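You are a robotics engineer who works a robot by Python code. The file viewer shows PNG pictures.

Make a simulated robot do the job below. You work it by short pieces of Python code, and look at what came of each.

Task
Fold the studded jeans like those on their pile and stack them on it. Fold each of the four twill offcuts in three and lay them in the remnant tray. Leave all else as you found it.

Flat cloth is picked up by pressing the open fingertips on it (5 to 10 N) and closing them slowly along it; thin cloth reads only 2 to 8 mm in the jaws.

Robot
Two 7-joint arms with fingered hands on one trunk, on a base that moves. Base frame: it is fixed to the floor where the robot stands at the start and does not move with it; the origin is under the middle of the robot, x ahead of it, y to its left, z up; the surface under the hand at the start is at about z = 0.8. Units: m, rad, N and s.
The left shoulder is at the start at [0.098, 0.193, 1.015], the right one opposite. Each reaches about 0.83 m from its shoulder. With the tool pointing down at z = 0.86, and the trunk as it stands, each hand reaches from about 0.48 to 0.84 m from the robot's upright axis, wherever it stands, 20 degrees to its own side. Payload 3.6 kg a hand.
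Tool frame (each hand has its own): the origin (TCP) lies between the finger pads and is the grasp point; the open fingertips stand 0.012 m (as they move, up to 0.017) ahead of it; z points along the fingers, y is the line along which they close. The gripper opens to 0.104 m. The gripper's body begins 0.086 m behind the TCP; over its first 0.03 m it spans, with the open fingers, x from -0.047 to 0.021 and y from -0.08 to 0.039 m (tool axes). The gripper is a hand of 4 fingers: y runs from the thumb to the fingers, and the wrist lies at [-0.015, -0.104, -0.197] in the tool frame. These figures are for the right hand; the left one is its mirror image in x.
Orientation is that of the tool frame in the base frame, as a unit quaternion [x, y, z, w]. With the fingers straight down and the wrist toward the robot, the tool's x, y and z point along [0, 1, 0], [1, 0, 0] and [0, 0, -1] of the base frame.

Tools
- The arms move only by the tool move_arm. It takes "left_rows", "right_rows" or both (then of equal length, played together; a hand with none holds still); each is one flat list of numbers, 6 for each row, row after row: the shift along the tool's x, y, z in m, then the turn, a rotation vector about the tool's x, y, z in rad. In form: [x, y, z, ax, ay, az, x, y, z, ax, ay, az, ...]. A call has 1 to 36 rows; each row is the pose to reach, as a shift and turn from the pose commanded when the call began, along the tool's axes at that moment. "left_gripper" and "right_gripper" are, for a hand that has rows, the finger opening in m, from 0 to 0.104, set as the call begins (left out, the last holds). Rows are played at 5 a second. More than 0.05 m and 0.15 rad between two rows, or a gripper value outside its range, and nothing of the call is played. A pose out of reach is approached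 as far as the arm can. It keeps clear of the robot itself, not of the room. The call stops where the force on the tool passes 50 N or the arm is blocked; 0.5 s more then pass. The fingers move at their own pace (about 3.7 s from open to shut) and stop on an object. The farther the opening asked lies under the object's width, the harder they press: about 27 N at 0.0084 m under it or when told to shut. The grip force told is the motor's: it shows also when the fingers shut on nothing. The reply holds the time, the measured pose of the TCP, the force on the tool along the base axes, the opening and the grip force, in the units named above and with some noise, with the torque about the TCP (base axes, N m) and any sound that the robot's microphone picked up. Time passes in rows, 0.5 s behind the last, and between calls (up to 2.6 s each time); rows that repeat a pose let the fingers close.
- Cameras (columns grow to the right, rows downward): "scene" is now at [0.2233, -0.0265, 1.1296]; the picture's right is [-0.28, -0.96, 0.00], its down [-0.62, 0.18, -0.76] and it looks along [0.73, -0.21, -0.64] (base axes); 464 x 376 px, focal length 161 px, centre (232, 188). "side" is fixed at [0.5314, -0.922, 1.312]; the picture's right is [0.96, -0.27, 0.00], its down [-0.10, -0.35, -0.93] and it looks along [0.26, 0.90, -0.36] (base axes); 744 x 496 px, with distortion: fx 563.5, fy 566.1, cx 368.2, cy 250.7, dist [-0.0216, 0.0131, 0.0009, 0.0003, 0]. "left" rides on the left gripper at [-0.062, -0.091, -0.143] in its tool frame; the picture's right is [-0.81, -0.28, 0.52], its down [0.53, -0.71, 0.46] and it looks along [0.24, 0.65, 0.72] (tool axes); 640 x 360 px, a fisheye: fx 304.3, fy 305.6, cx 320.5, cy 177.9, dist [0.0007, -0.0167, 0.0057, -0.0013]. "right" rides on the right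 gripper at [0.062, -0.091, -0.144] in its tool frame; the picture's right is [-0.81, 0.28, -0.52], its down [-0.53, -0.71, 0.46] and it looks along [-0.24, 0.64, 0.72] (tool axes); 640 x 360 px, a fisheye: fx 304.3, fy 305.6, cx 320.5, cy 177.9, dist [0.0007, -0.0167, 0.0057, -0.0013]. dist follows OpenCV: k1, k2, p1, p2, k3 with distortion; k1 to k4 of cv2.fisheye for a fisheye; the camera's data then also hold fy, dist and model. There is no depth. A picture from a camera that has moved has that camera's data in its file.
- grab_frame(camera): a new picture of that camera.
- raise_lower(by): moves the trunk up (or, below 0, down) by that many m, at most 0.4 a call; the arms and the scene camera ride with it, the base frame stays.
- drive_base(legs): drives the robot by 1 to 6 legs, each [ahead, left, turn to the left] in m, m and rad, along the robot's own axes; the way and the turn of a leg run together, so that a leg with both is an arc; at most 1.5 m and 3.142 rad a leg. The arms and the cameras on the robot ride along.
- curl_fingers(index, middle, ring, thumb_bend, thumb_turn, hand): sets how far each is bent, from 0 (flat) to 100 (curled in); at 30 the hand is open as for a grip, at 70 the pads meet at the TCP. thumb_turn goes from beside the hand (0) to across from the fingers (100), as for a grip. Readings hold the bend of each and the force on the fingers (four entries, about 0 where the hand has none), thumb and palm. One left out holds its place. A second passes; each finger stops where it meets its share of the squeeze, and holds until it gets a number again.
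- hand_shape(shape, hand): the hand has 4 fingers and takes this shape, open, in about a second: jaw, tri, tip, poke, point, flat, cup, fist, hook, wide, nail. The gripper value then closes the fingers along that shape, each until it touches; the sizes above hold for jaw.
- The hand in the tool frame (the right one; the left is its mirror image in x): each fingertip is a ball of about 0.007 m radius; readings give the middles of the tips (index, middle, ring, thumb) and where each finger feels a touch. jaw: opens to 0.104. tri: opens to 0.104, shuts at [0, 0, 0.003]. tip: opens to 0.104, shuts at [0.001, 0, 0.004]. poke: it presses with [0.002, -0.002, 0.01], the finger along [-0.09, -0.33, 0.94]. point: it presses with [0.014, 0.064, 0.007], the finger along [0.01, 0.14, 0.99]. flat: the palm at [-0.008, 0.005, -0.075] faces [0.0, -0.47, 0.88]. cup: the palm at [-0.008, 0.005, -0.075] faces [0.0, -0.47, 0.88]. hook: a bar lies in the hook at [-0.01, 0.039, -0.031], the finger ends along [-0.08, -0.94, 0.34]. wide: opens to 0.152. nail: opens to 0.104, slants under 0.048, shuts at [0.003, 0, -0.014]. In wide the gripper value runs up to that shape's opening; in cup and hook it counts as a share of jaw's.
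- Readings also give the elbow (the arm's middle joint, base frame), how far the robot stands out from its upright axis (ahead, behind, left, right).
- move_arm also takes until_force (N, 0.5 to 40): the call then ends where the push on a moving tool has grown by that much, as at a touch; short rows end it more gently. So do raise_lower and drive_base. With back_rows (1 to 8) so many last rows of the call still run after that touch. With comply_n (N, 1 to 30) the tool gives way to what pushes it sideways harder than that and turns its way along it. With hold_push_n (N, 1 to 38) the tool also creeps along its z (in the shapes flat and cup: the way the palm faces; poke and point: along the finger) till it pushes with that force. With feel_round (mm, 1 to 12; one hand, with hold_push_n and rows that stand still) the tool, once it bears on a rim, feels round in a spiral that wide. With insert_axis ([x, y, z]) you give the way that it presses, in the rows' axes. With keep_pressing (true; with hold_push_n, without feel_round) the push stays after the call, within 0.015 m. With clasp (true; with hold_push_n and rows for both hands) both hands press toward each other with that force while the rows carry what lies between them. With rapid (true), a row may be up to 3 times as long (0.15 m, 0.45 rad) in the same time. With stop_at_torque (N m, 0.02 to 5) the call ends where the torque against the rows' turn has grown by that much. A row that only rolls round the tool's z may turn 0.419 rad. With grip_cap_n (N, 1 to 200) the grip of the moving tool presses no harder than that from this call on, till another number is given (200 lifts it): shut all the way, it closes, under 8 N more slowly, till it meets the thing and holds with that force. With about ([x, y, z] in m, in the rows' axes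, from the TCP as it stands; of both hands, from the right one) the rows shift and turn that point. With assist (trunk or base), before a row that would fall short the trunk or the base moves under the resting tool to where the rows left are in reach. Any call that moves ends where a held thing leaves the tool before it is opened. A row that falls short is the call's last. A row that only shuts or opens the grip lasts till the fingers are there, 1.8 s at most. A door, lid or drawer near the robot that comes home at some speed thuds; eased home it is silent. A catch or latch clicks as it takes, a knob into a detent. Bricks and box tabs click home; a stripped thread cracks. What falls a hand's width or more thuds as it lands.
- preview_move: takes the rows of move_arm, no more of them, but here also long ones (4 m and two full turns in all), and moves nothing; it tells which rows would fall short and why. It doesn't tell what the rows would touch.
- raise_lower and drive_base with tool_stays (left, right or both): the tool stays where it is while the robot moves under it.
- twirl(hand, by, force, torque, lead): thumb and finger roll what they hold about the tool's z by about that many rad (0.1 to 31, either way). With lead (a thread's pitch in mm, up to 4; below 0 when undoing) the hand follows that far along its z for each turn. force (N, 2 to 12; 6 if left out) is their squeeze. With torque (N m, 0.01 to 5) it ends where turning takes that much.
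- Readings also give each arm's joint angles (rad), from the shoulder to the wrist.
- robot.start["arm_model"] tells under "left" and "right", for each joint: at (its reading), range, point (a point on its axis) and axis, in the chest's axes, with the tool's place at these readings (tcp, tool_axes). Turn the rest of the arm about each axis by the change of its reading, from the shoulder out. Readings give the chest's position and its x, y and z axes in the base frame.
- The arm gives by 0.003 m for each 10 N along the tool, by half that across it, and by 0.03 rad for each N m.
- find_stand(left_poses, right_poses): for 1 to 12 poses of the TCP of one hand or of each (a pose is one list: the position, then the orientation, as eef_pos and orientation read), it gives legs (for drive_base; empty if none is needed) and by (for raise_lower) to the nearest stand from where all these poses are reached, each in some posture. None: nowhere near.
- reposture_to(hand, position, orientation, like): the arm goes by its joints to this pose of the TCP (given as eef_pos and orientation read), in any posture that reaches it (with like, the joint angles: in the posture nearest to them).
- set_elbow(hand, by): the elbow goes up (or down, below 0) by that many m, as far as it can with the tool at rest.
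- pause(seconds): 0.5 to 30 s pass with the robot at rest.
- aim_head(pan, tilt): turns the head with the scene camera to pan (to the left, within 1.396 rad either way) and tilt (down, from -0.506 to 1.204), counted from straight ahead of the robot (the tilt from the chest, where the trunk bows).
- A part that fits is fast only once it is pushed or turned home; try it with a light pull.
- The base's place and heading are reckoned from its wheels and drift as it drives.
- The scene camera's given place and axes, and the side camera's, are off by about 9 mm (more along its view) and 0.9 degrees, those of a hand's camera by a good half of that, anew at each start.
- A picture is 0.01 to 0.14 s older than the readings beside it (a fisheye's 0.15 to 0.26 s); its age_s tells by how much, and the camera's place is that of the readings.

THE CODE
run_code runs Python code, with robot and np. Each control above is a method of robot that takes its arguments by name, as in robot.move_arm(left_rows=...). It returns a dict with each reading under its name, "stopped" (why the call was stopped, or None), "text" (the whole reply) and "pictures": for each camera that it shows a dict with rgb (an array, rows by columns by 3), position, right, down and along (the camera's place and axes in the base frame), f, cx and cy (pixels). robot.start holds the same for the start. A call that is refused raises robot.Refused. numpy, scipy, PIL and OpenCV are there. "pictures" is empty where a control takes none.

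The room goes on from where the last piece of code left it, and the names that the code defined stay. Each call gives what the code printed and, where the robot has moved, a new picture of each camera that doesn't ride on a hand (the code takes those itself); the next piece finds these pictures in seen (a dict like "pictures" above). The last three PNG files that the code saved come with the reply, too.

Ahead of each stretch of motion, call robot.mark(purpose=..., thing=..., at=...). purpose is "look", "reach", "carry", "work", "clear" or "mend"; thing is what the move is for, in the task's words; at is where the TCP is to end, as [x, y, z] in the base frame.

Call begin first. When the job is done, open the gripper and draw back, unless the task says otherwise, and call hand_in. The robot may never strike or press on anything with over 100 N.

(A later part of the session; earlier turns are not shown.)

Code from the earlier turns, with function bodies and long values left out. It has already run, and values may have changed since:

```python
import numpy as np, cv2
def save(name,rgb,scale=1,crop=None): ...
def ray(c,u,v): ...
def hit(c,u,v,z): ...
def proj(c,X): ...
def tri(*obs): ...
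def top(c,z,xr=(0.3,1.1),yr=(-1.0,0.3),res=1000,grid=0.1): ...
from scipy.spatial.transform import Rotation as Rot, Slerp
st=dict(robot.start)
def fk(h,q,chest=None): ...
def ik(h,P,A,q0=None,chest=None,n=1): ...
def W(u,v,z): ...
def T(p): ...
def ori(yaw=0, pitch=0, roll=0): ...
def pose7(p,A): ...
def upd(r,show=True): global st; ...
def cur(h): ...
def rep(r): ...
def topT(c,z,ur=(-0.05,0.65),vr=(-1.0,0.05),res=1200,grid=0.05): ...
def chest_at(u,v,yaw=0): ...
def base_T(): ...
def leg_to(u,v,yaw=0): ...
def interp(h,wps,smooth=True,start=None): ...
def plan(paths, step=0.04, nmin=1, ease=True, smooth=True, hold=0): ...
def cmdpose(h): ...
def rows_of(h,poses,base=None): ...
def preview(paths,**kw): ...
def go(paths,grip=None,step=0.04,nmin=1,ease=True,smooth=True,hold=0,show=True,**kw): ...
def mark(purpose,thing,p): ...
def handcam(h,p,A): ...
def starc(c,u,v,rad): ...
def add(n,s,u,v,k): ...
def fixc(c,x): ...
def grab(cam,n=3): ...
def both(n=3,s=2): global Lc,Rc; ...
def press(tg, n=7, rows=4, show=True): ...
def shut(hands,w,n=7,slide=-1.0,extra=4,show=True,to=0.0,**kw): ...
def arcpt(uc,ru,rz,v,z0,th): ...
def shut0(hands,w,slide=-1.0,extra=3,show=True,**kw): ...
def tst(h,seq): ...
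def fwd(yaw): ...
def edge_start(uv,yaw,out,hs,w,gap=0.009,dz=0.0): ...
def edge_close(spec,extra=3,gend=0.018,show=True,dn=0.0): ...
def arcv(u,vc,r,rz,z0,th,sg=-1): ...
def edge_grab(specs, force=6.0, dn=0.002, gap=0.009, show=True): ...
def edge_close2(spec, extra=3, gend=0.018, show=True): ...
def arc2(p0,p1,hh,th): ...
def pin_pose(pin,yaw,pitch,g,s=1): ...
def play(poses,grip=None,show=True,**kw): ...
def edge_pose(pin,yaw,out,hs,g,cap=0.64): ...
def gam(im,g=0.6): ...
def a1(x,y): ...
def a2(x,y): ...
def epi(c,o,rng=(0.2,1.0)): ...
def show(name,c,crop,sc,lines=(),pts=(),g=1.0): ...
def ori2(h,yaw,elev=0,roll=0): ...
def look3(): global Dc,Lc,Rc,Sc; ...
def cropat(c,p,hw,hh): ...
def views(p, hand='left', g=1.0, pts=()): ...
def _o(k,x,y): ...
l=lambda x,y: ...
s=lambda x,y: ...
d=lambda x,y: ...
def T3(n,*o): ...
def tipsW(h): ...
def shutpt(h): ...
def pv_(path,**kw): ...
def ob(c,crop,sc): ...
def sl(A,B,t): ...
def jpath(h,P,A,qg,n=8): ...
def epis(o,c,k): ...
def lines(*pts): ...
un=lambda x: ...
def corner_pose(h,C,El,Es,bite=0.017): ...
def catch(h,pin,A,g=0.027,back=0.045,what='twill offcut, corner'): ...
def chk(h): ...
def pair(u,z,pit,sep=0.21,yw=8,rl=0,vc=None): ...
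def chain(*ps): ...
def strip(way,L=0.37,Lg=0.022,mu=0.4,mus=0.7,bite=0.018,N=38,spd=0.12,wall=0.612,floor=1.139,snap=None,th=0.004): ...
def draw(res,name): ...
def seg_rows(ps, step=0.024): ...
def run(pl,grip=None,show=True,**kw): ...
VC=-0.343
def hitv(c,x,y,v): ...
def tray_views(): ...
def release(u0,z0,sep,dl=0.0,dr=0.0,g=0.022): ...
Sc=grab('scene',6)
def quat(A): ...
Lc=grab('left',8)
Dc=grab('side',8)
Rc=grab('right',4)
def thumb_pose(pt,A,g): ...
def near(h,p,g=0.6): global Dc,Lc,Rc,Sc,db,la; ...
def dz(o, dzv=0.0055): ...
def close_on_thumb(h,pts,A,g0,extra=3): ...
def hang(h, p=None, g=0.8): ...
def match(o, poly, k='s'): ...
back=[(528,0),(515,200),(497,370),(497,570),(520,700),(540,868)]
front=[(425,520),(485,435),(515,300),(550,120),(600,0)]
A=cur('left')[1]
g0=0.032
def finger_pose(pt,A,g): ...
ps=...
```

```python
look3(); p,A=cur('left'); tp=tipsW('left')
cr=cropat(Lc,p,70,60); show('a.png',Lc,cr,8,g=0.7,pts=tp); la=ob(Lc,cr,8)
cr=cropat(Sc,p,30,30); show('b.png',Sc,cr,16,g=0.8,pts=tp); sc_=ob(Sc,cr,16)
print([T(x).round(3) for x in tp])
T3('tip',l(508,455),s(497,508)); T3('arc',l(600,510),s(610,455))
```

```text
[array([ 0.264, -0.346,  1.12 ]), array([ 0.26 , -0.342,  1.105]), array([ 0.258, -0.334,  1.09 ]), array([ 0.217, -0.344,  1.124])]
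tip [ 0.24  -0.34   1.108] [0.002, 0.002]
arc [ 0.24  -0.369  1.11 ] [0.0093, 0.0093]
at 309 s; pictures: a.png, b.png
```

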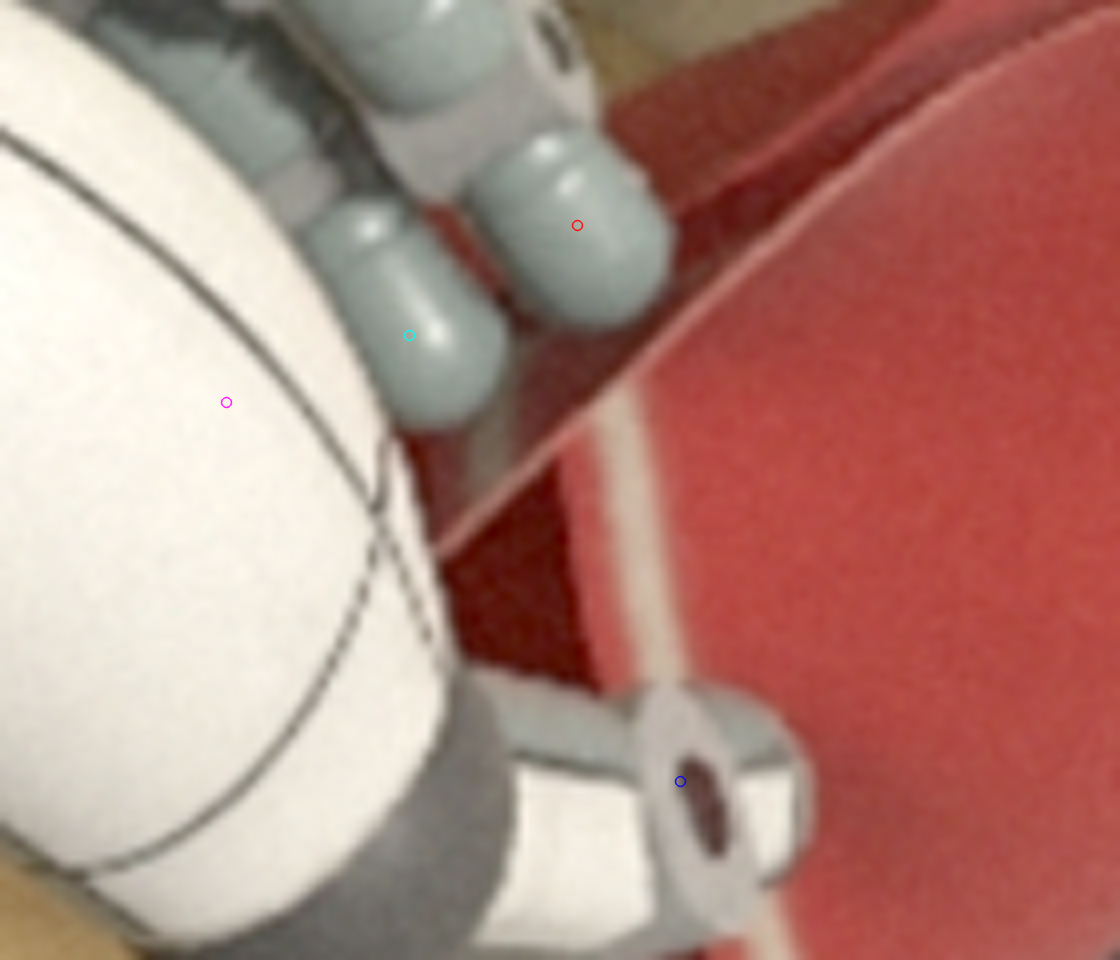

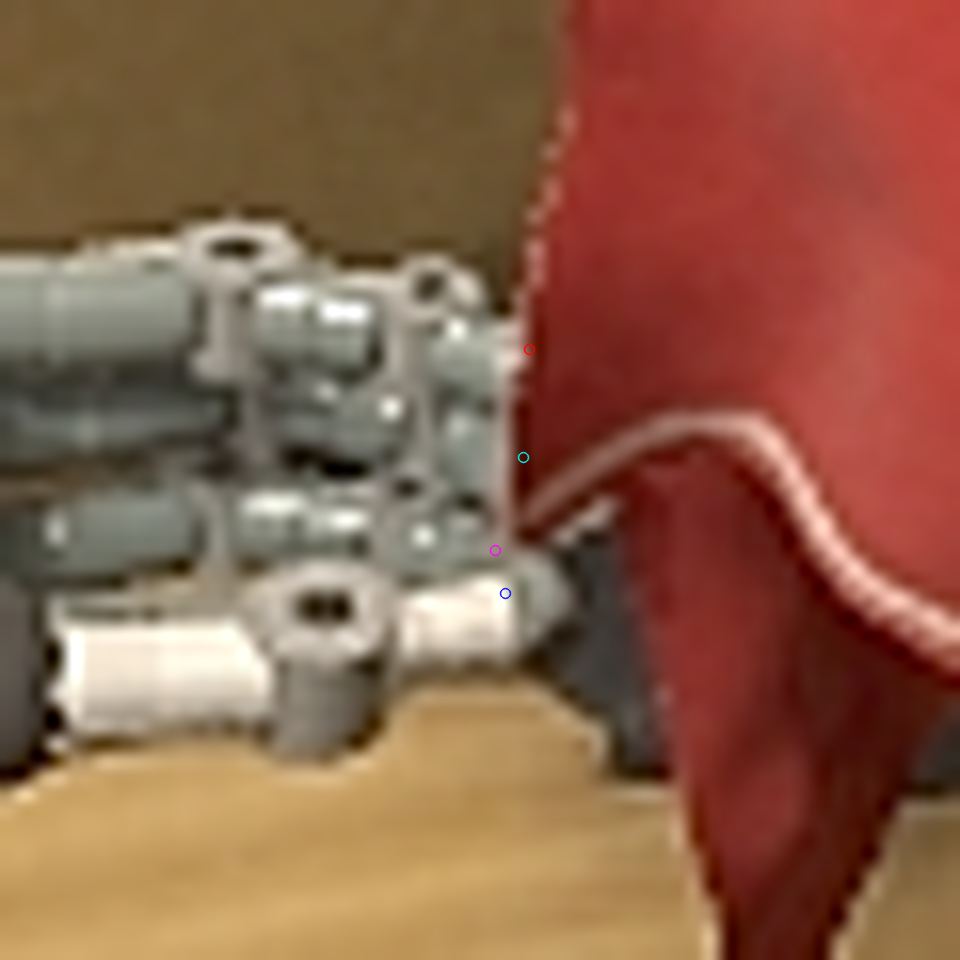

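```python
A0c=cur('left')[1]
for yw in(-65,-70,-75):
    A1=ori2('left',yw,-14,-12); ps=[]
    k=6
    for i in range(1,4): ps.append(finger_pose(W(0.263,-0.345-0.002*i,1.115),sl(A0c,A1,i/3+0) if False else sl(A0c,A1,i/3),g0))
    ps2=[finger_pose(W(0.263,-0.351,1.115),A1,g0*(1-min(1,i/k))) for i in range(1,k+3)]
    big=max(Rot.from_matrix(A0c.T@A1).magnitude()/3,0)
    r=robot.preview_move(left_rows=rows_of('left',ps+ps2)); print(yw,round(big,3),r['text'].split('\n')[0])
    if 'every row' in r['text'] and big<0.148: break
run({'left':ps}); run({'left':ps2},grip={'left':0.0}); print(st['left_fingertips']); chk('left')
```

```text
-65 0.158 left hand would fall short: row 2, 3, 4, 5, 6, 7, 8, 9, 10, 11 (row 2: joint 4 at its end (1 is at the shoulder); short by 0.004 m and 0.087 rad; the last pose is in reach with the trunk moved by 0.05 m; with assist the robot looks for a place from which the rows are in reach)
-70 0.129 left hand would fall short: row 3, 4, 5, 6, 7, 8, 9, 10, 11 (row 3: joint 4 at its end (1 is at the shoulder); short by 0.006 m and 0.157 rad; the last pose is in reach with the trunk moved by 0.05 m; with assist the robot looks for a place from which the rows are in reach)
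-75 0.1 left hand would fall short: row 3, 4, 5 (row 3: joint 4 at its end (1 is at the shoulder); short by 0.004 m and 0.087 rad; another posture of the arm reaches the last pose; with assist the robot looks for a place from which the rows are in reach)
left hand would fall short: row 3 (row 3: joint 4 at its end (1 is at the shoulder); short by 0.004 m and 0.087 rad; the last pose is in reach with the trunk moved by 0.05 m; with assist the robot looks for a place from which the rows are in reach)
left fingertips at the last pose, as now bent (base frame): [[0.704, -0.158, 1.122], [0.7, -0.155, 1.105], [0.697, -0.147, 1.091], [0.657, -0.163, 1.126]]
left hand would fall short: row 1, 2 (row 1: joint 4 at its end (1 is at the shoulder); short by 0.003 m and 0.07 rad; another posture of the arm reaches the last pose; with assist the robot looks for a place from which the rows are in reach)
left fingertips at the last pose, as now bent (base frame): [[0.719, -0.156, 1.118], [0.715, -0.153, 1.102], [0.712, -0.145, 1.088], [0.672, -0.161, 1.122]]
[[-0.0061, 0.0229, 0.004], [0.0107, 0.0222, 0.0036], [0.0271, 0.0237, 0.0002], [0.0002, -0.024, 0.0029]]
at 309 s; pictures: scene, side, a.png, b.png, c.png
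```

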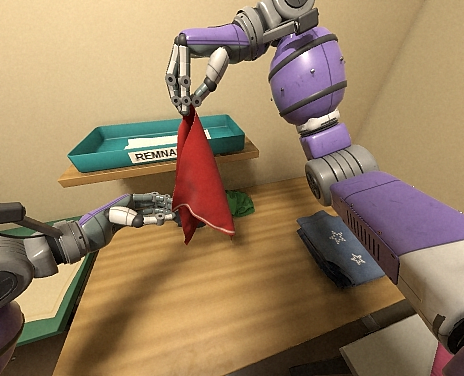

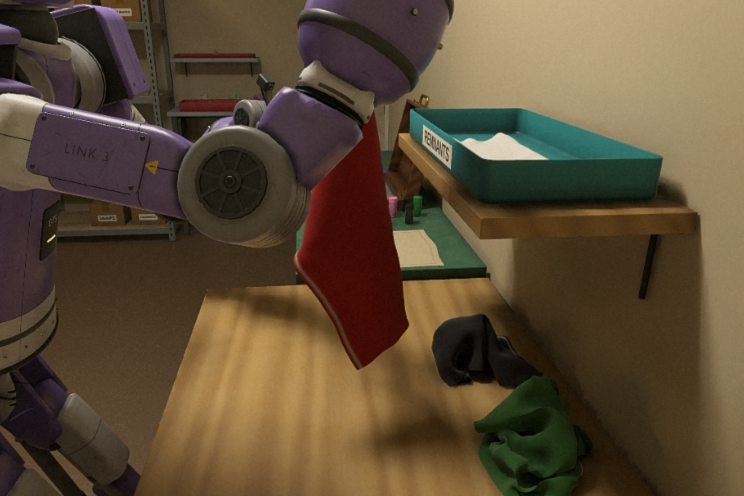

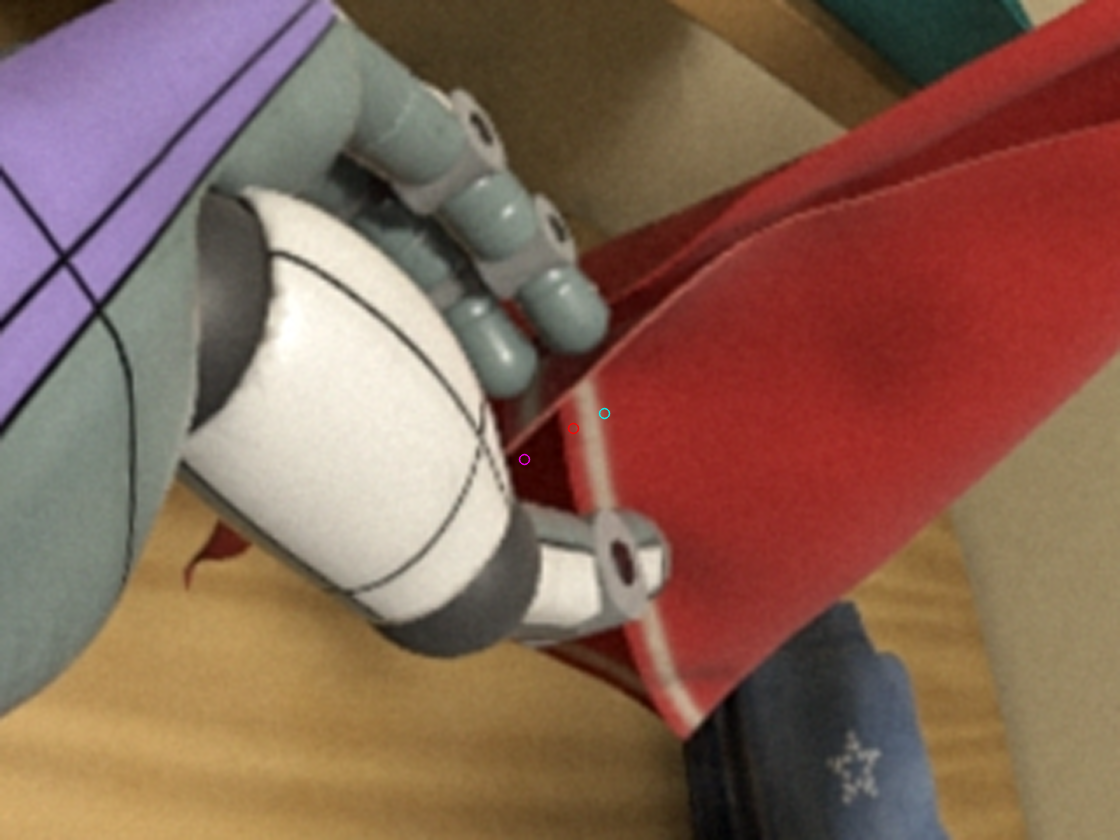

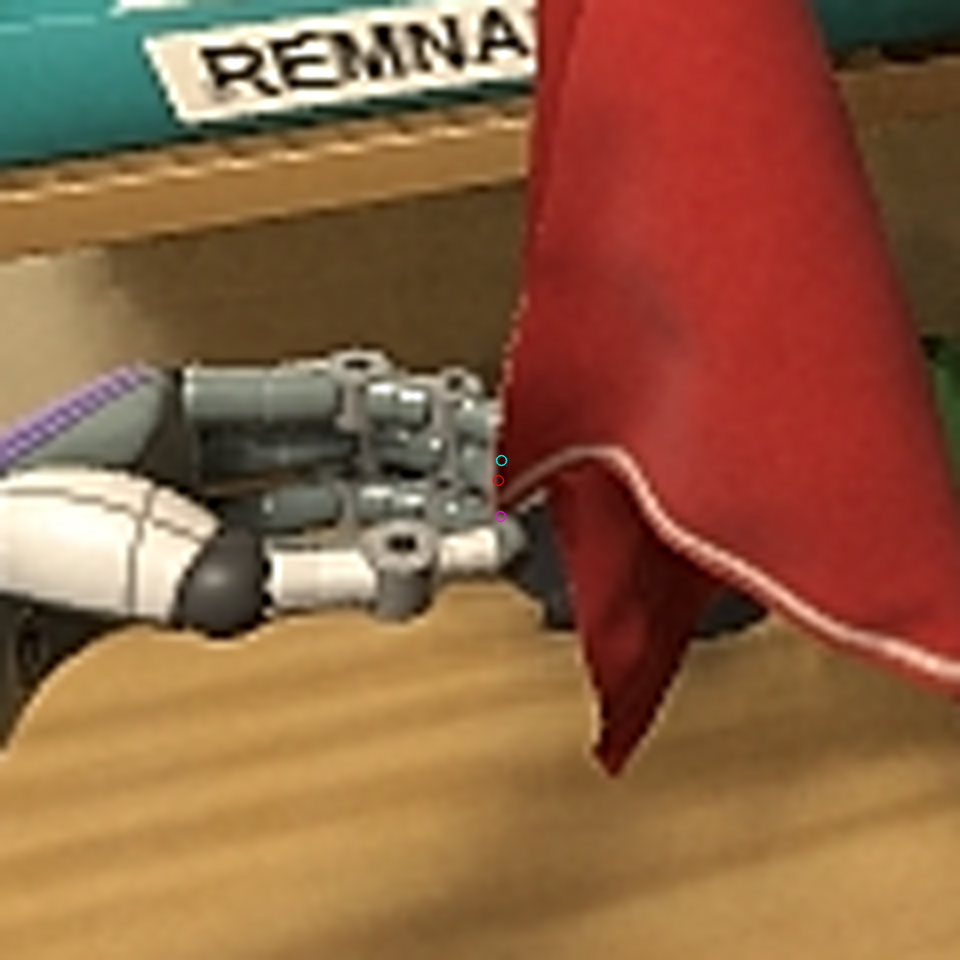

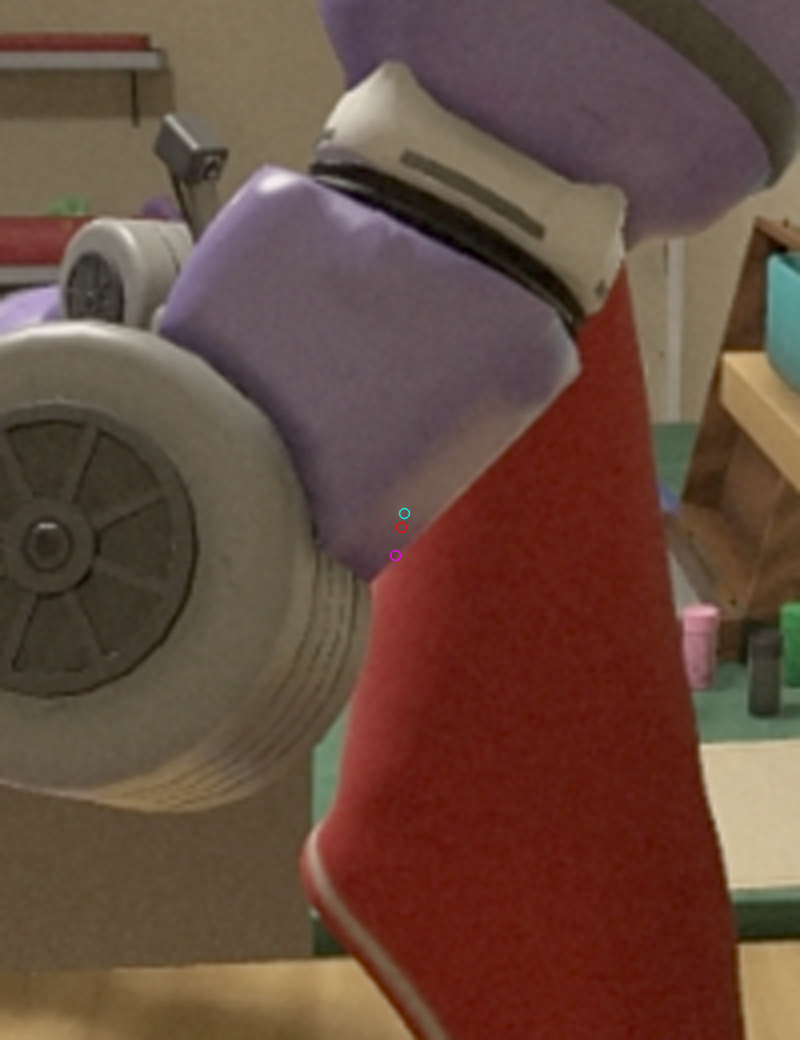

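```python
for yw in(-78,-81,-84):
    A1=ori2('left',yw,-14,-12); k=6
    ps=[finger_pose(W(0.263+0.001*i,-0.345-0.003*i,1.115),sl(A0c,A1,i/3),g0) for i in range(1,4)]
    ps2=[finger_pose(W(0.266,-0.354,1.115),A1,g0*(1-min(1,i/k))) for i in range(1,k+3)]
    r=robot.preview_move(left_rows=rows_of('left',ps+ps2)); print(yw,r['text'].split('\n')[0])
    if 'every row' in r['text']: break
if 'every row' in r['text']:
    run({'left':ps}); run({'left':ps2},grip={'left':0.0}); print(st['left_fingertips']); chk('left')
```

```text
-78 every row is in reach
t 309.8 stopped: None
  left uvz [ 0.245 -0.357  1.121] F [-3.0, 3.9, 2.4] w 0.0323 g 0.1 q [0.54, 0.48, -0.3, 2.51, 0.61, -1.15, 1.74] elb [-0.05 -0.04  0.98]
  right uvz [ 0.29  -0.41   1.295] F [0.0, -0.5, -0.3] w 0.0 g 26.6 q [1.62, 0.34, -0.33, 1.44, 1.84, -1.74, -0.41] elb [ 0.17 -0.66  1.19]
   ["left joints allow a turn about the tool's z of: [5.934, 0.0]"]
t 311.9 stopped: None
  left uvz [ 0.256 -0.352  1.118] F [-3.0, 3.7, 2.3] w 0.0 g 27.0 q [0.56, 0.49, -0.3, 2.48, 0.62, -1.14, 1.72] elb [-0.04 -0.04  0.98]
  right uvz [ 0.29  -0.411  1.295] F [0.0, -0.6, -0.4] w 0.0 g 26.9 q [1.62, 0.34, -0.33, 1.44, 1.84, -1.74, -0.41] elb [ 0.17 -0.66  1.19]
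   ['left_mean force: [-2.9, 3.79, 2.28]', 'right_mean force: [-0.05, -0.65, -0.31]', "left joints allow a turn about the tool's z of: [6.283, -1.571]"]
[[-0.0068, 0.0027, 0.0038], [0.0106, 0.001, 0.005], [0.0267, 0.0011, 0.0007], [-0.0002, -0.006, 0.0038]]
at 312 s; pictures: scene, side, a.png, b.png, c.png
```

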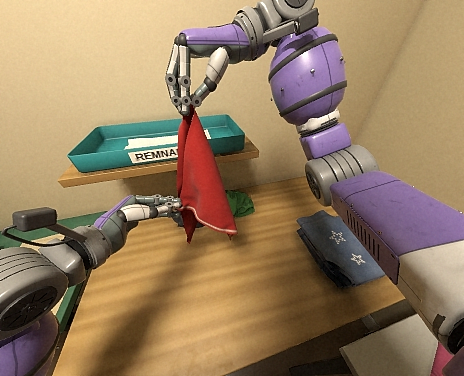

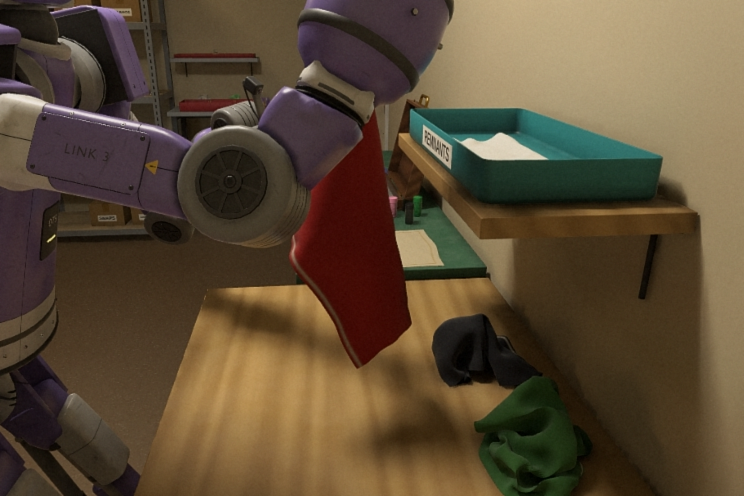

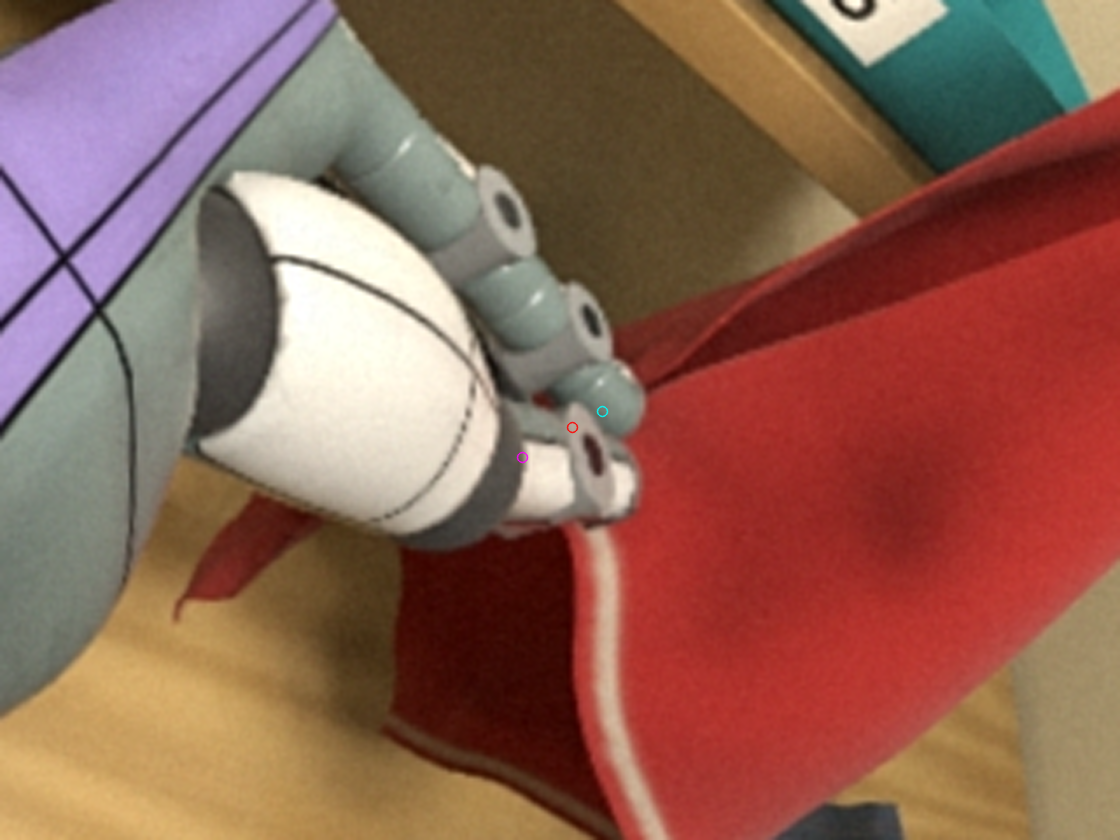

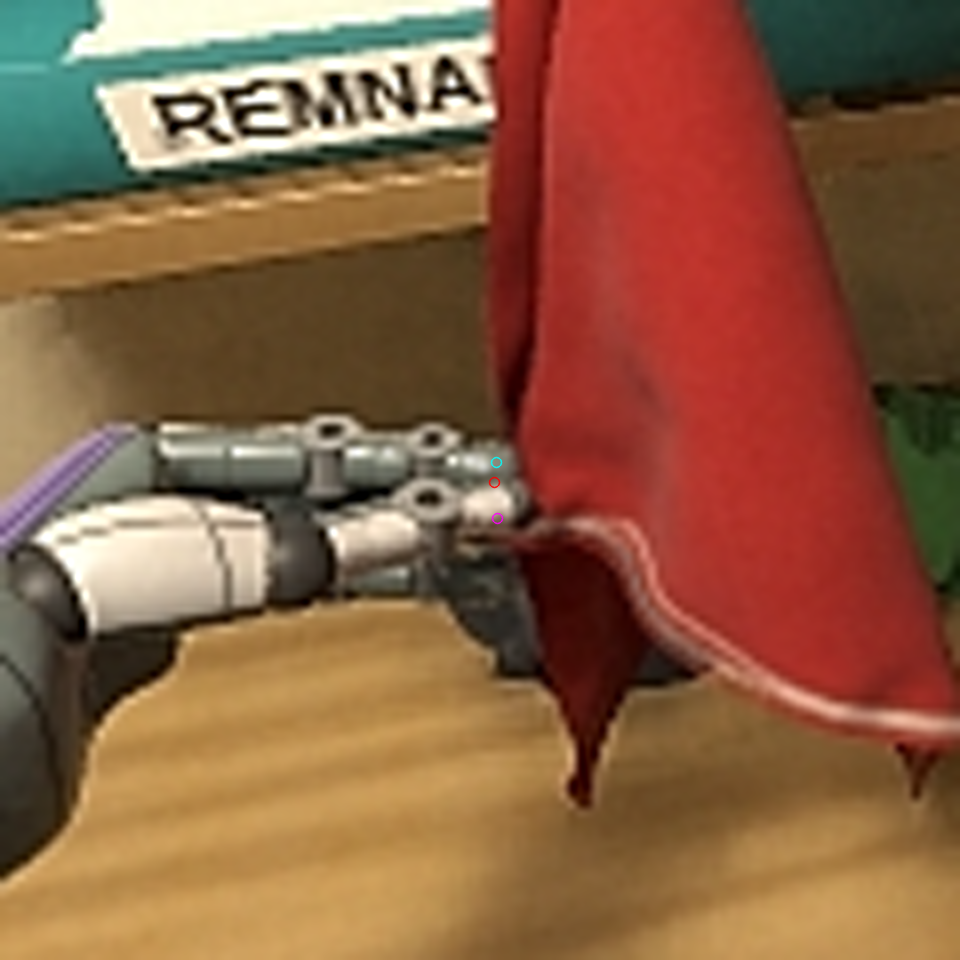

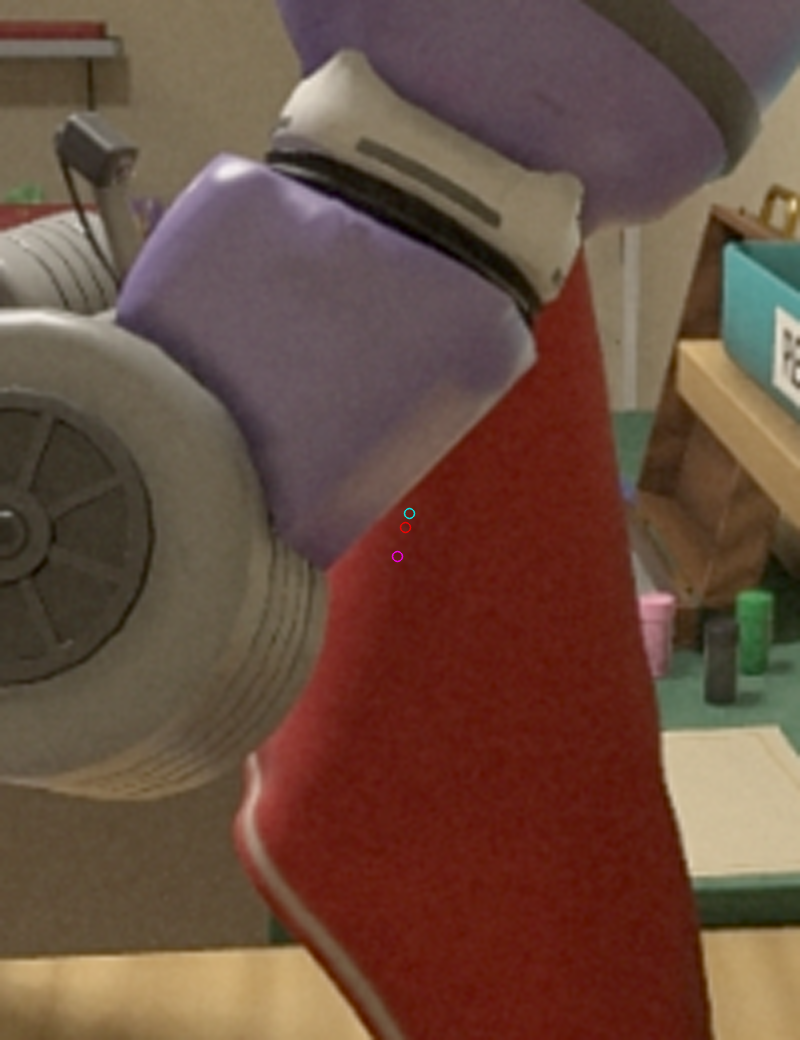

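```python
def spread(sep=0.19,u=0.31,z=1.36):
    AL0=cur('left')[1]; AR0=cur('right')[1]; e=pair(u,z,35,sep,14,12)
    pl_,pr_=T(cur('left')[0]),T(cur('right')[0])
    lowL=pl_[2]<pr_[2]
    for du in (0.0,0.02,0.035):
        if lowL: mid={'left':(W(0.285+du,-0.295,1.19),sl(AL0,e['left'][1],0.5)),'right':(W(0.30+du/2,-0.42,1.32),sl(AR0,e['right'][1],0.5))}
        else: mid={'right':(W(0.285+du,-0.40,1.19),sl(AR0,e['right'][1],0.5)),'left':(W(0.30+du/2,-0.275,1.32),sl(AL0,e['left'][1],0.5))}
        path=chain(mid,e); n,t=pv_(path,step=0.035); print(n,t)
        if 'every row' in t: break
    else: return
    pl=plan(path,step=0.035); print(np.round([np.linalg.norm(a[0]-b[0]) for a,b in zip(pl['left'],pl['right'])],3))
    mark('work','twill offcut, spread',e['right'][0]); go(path,step=0.035)
    look3(); save('a.png',gam(Lc['rgb'],0.8),2); save('b.png',gam(Rc['rgb'],0.8),2)
spread()
```

```text
13 every row is in reach
[0.191 0.19  0.189 0.186 0.184 0.182 0.18  0.178 0.177 0.177 0.181 0.188
 0.192]
t 316.0 stopped: None
  left uvz [ 0.308 -0.246  1.363] F [-0.3, 3.0, 2.5] w 0.0 g 27.3 q [1.72, 0.76, -0.44, 2.15, 1.06, -1.55, 0.81] elb [0.11 0.03 1.23]
  right uvz [ 0.309 -0.439  1.363] F [0.0, -0.2, -0.4] w 0.0 g 27.4 q [1.74, 0.54, -0.48, 2.16, 0.89, -1.7, 0.86] elb [ 0.15 -0.71  1.23]
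   ["left joints allow a turn about the tool's z of: [3.491, -2.269]", "right joints allow a turn about the tool's z of: [2.269, -3.665]"]
  err left [-0.0006  0.0012  0.0003] 0.005
  err right [0.0003 0.0001 0.0004] 0.004
at 316 s; pictures: scene, side, a.png, b.png
```

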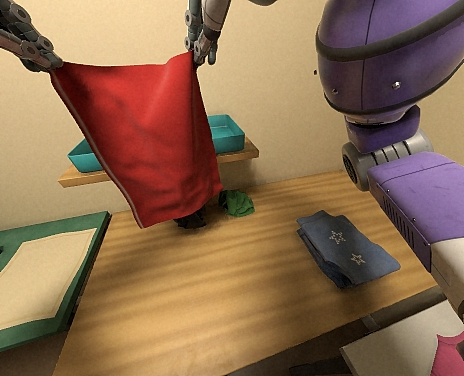

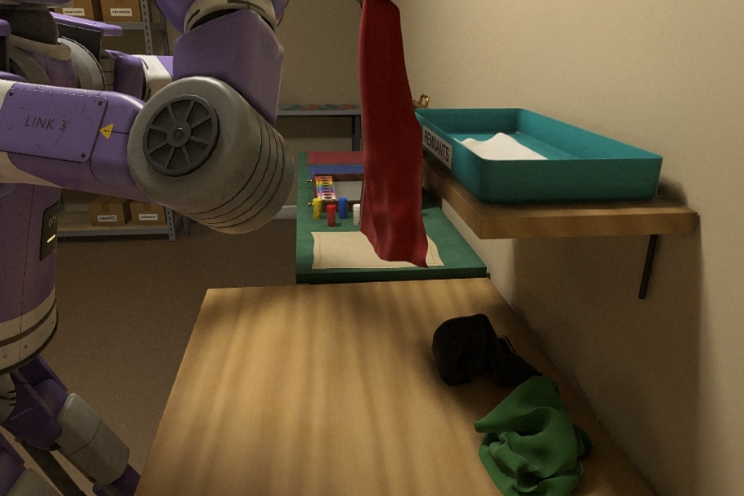

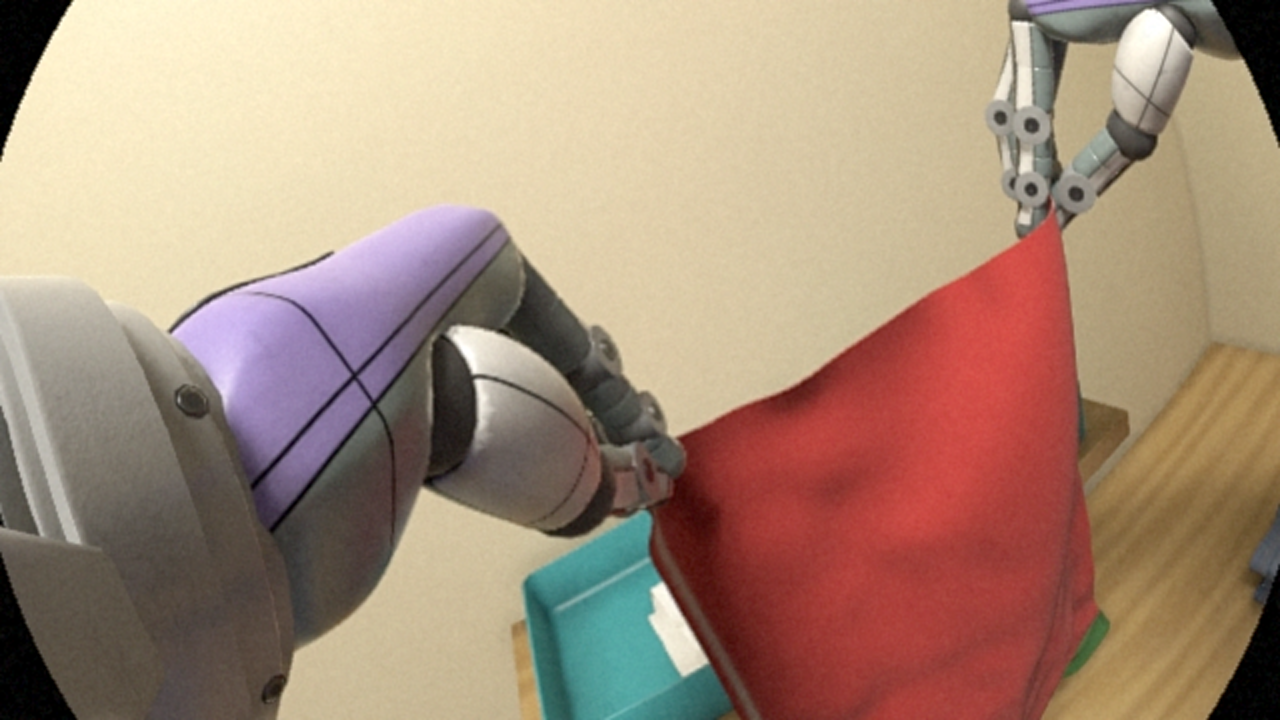

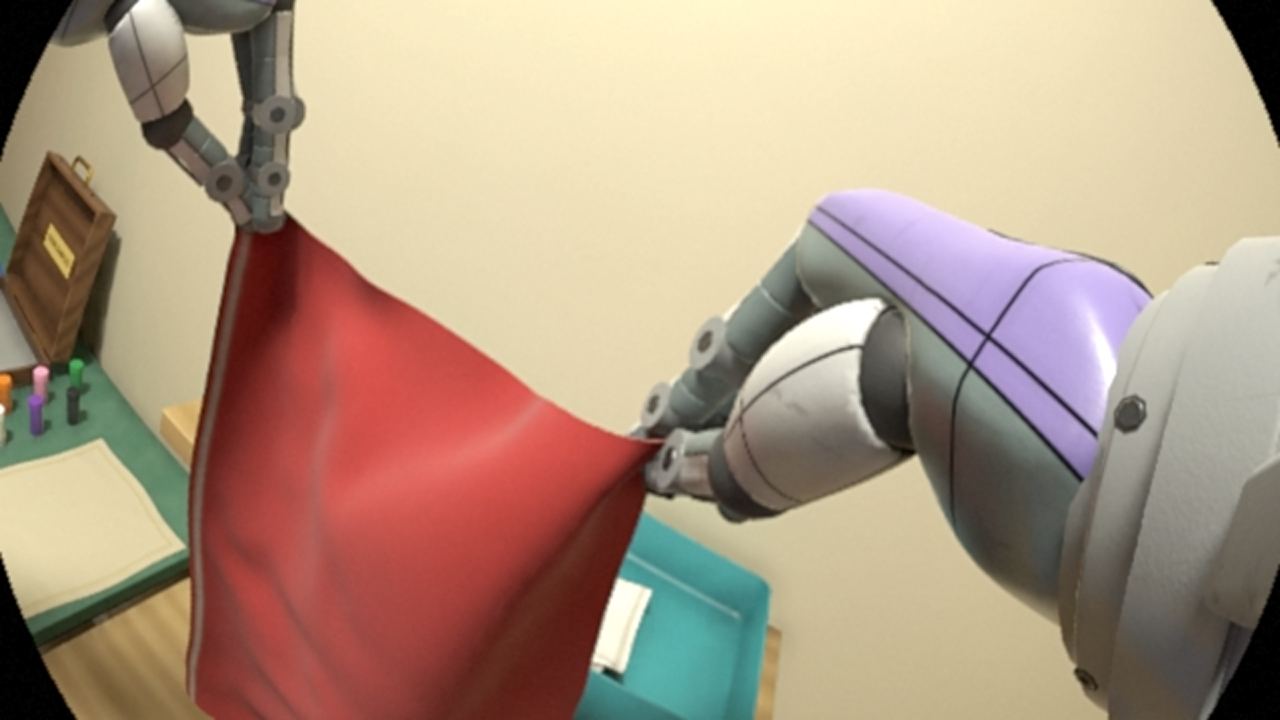

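```python
look3()
show('b.png',Dc,(330,0,470,290),4,g=0.55); db=ob(Dc,(330,0),4)
show('c.png',Sc,(20,20,250,250),5,g=0.8); sc_=ob(Sc,(20,20),5)
print(T(shutpt('left')).round(3),T(shutpt('right')).round(3))
```

```text
[ 0.309 -0.247  1.36 ] [ 0.31  -0.438  1.36 ]
at 318 s; pictures: b.png, c.png
```

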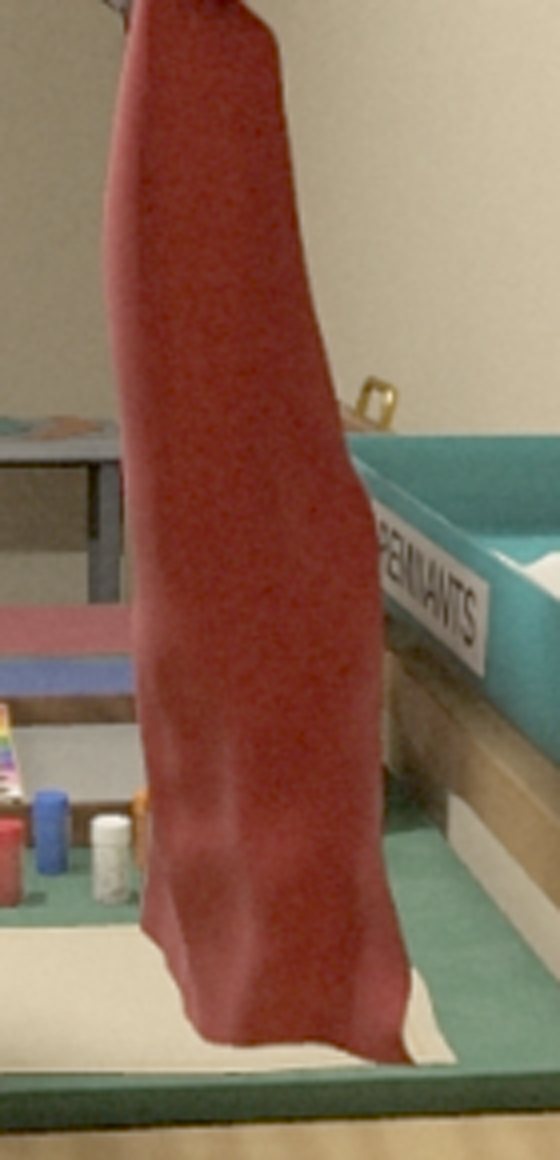

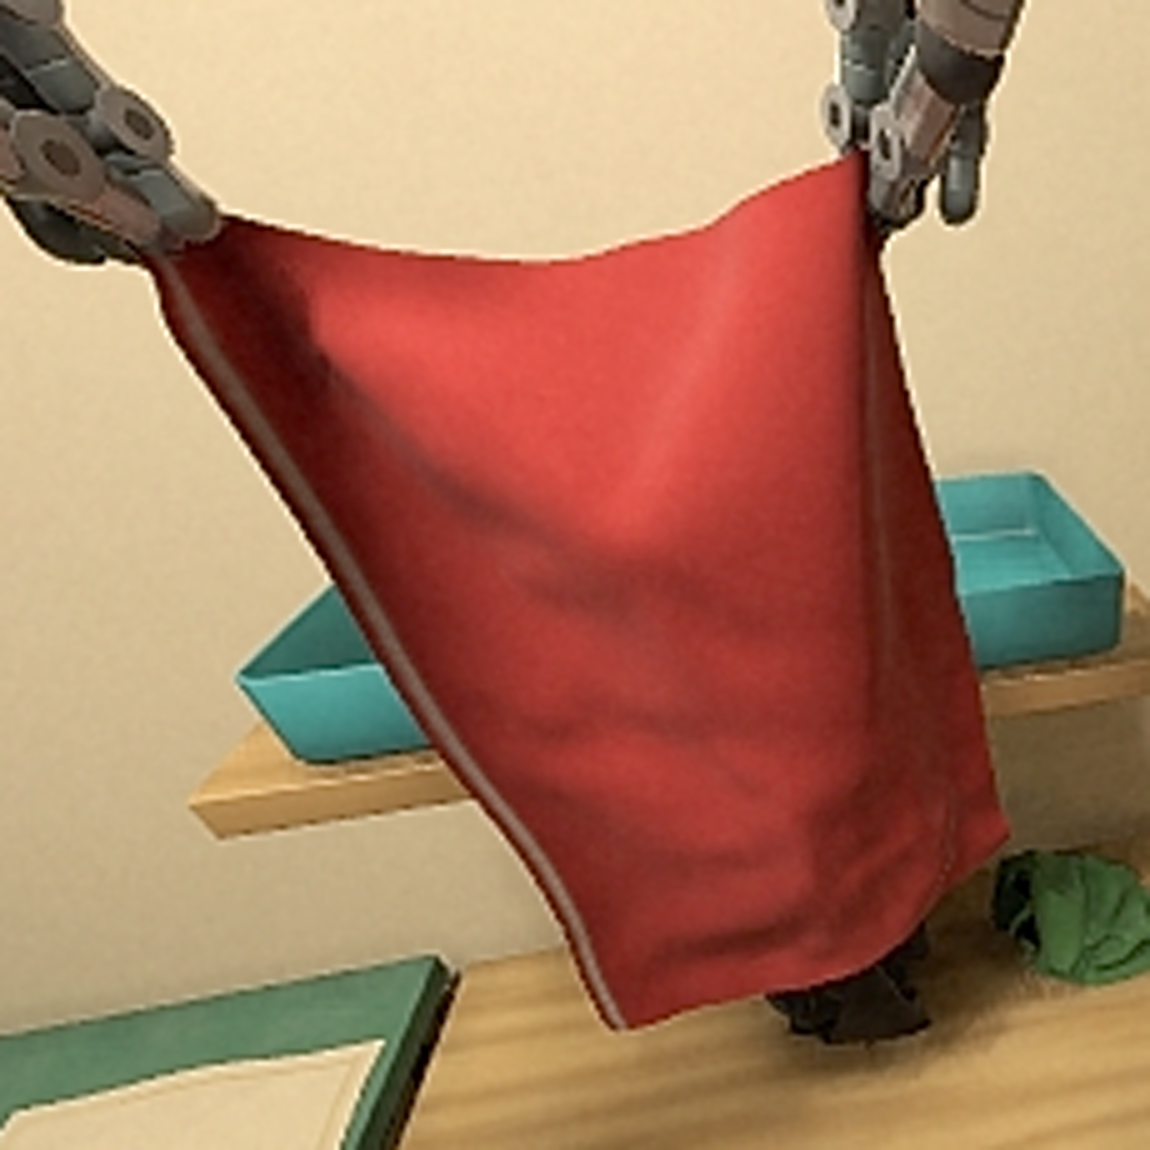

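```python
BL=T3('BL',sc_(608,1030),db(142,930)); BR=T3('BR',sc_(1010,836),db(415,1065)); BM=T3('BM',sc_(880,962),db(205,1043))
print('bottom edge',np.linalg.norm(BL-BM)+np.linalg.norm(BM-BR))
la=ob(Lc,(0,0),2); ra=ob(Rc,(0,0),2)
def match2(o,f,poly):
    P=np.array(poly,float); best=None
    for i in range(len(P)-1):
        for t in np.linspace(0,1,40):
            q=P[i]*(1-t)+P[i+1]*t; X,e=tri(o,f(*q))
            if best is None or e[0]<best[1]: best=(X,e[0],q)
    return best
# the top edge: the left and right hand cameras against the scene camera
top=[(222,212),(300,232),(420,256),(550,263),(700,232),(770,190),(860,150)]
for p in [(690,436),(790,388),(920,300),(1020,243)]:
    b=match2(la(*p),sc_,top); print(T(b[0]).round(3),b[1],b[2].round())
for p in [(290,215),(370,283),(450,333),(540,398),(620,437)]:
    b=match2(ra(*p),sc_,top); print(T(b[0]).round(3),b[1],b[2].round())
```

```text
BL [ 0.321 -0.232  0.996] [0.002, 0.002]
BR [ 0.381 -0.476  1.032] [0.0008, 0.0008]
BM [ 0.325 -0.383  1.003] [0.0005, 0.0005]
bottom edge 0.2634290797518548
[ 0.342 -0.269  1.348] 0.0 [318. 236.]
[ 0.351 -0.315  1.34 ] 0.0 [503. 260.]
[ 0.341 -0.38   1.347] 0.0001 [704. 230.]
[ 0.305 -0.411  1.36 ] 0.0001 [795. 179.]
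[ 0.331 -0.25   1.358] 0.0045 [222. 212.]
[ 0.361 -0.282  1.343] 0.0001 [395. 251.]
[ 0.376 -0.323  1.338] 0.0 [550. 263.]
[ 0.337 -0.386  1.35 ] 0.0001 [722. 219.]
[ 0.312 -0.422  1.364] 0.0 [830. 163.]
at 318 s; pictures: none, as the robot has not moved
```

```python
def pair(u,z,pit,sep=0.21,yw=8,rl=0,vc=None,dz=0.0,du=0.0):
    # dz, du: the left hand so much higher and farther than the middle, the right the opposite
    vc=VC if vc is None else vc; out={}
    for h,sg in(('left',1),('right',-1)):
        A=ori(-sg*yw,pit,-sg*rl); out[h]=(W(u+sg*du,vc+sg*sep/2,z+sg*dz)-A[:,2]*0.0035,A)
    return out
VC=-0.336; SEP=0.226
up=[pair(0.325,1.47,43,0.212,11,7,dz=0.003),pair(0.37,1.555,48,0.222,9,3,dz=0.005),pair(0.49,1.56,48,SEP,dz=0.005)]
n,t=pv_(chain(*up),step=0.03); print(t)
if 'every row' in t:
    mark('carry','red twill offcut',up[-1]['right'][0]); go(chain(*up),step=0.03)
```

```text
every row is in reach
t 320.8 stopped: None
  left uvz [ 0.488 -0.223  1.567] F [-2.5, 1.1, -0.4] w 0.0 g 27.1 q [2.27, 0.34, -0.7, 1.05, 0.7, -1.22, 0.33] elb [ 0.14 -0.09  1.38]
  right uvz [ 0.486 -0.447  1.557] F [0.4, 1.4, -0.1] w 0.0 g 26.9 q [2.25, 0.21, -0.69, 1.08, 0.56, -1.26, 0.43] elb [ 0.16 -0.61  1.37]
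   ["left joints allow a turn about the tool's z of: [0.698, -1.222]", "right joints allow a turn about the tool's z of: [1.047, -0.873]"]
  err left [ 0.0004 -0.0007 -0.0006] 0.002
  err right [-0.0013  0.002  -0.0003] 0.008
at 321 s; pictures: scene, side
```

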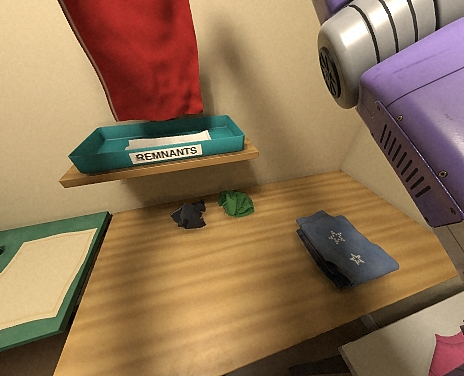

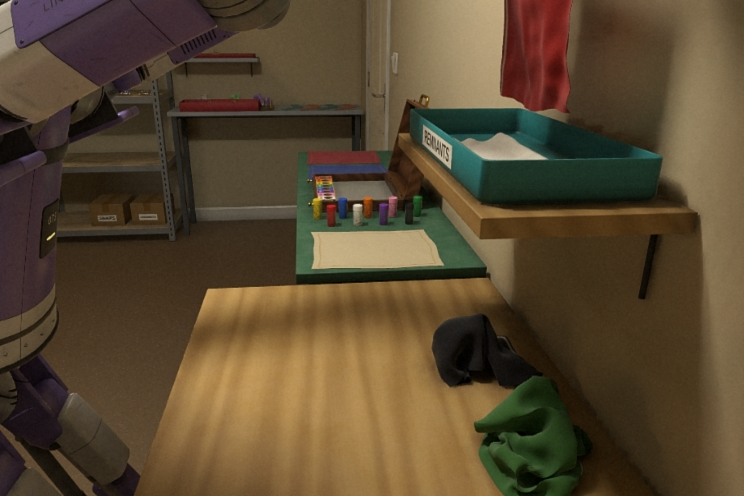

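```python
def over_tray():
    global db,sc_
    look3(); save('a.png',gam(Lc['rgb'],0.8),2)
    show('b.png',Dc,(390,0,700,250),4,g=0.6); show('c.png',Sc,(50,0,290,200),5,g=0.8)
    db=ob(Dc,(390,0),4); sc_=ob(Sc,(50,0),5); print(T(shutpt('left')).round(3),T(shutpt('right')).round(3))
over_tray()
```

```text
[ 0.49  -0.224  1.564] [ 0.489 -0.447  1.555]
at 324 s; pictures: a.png, b.png, c.png
```

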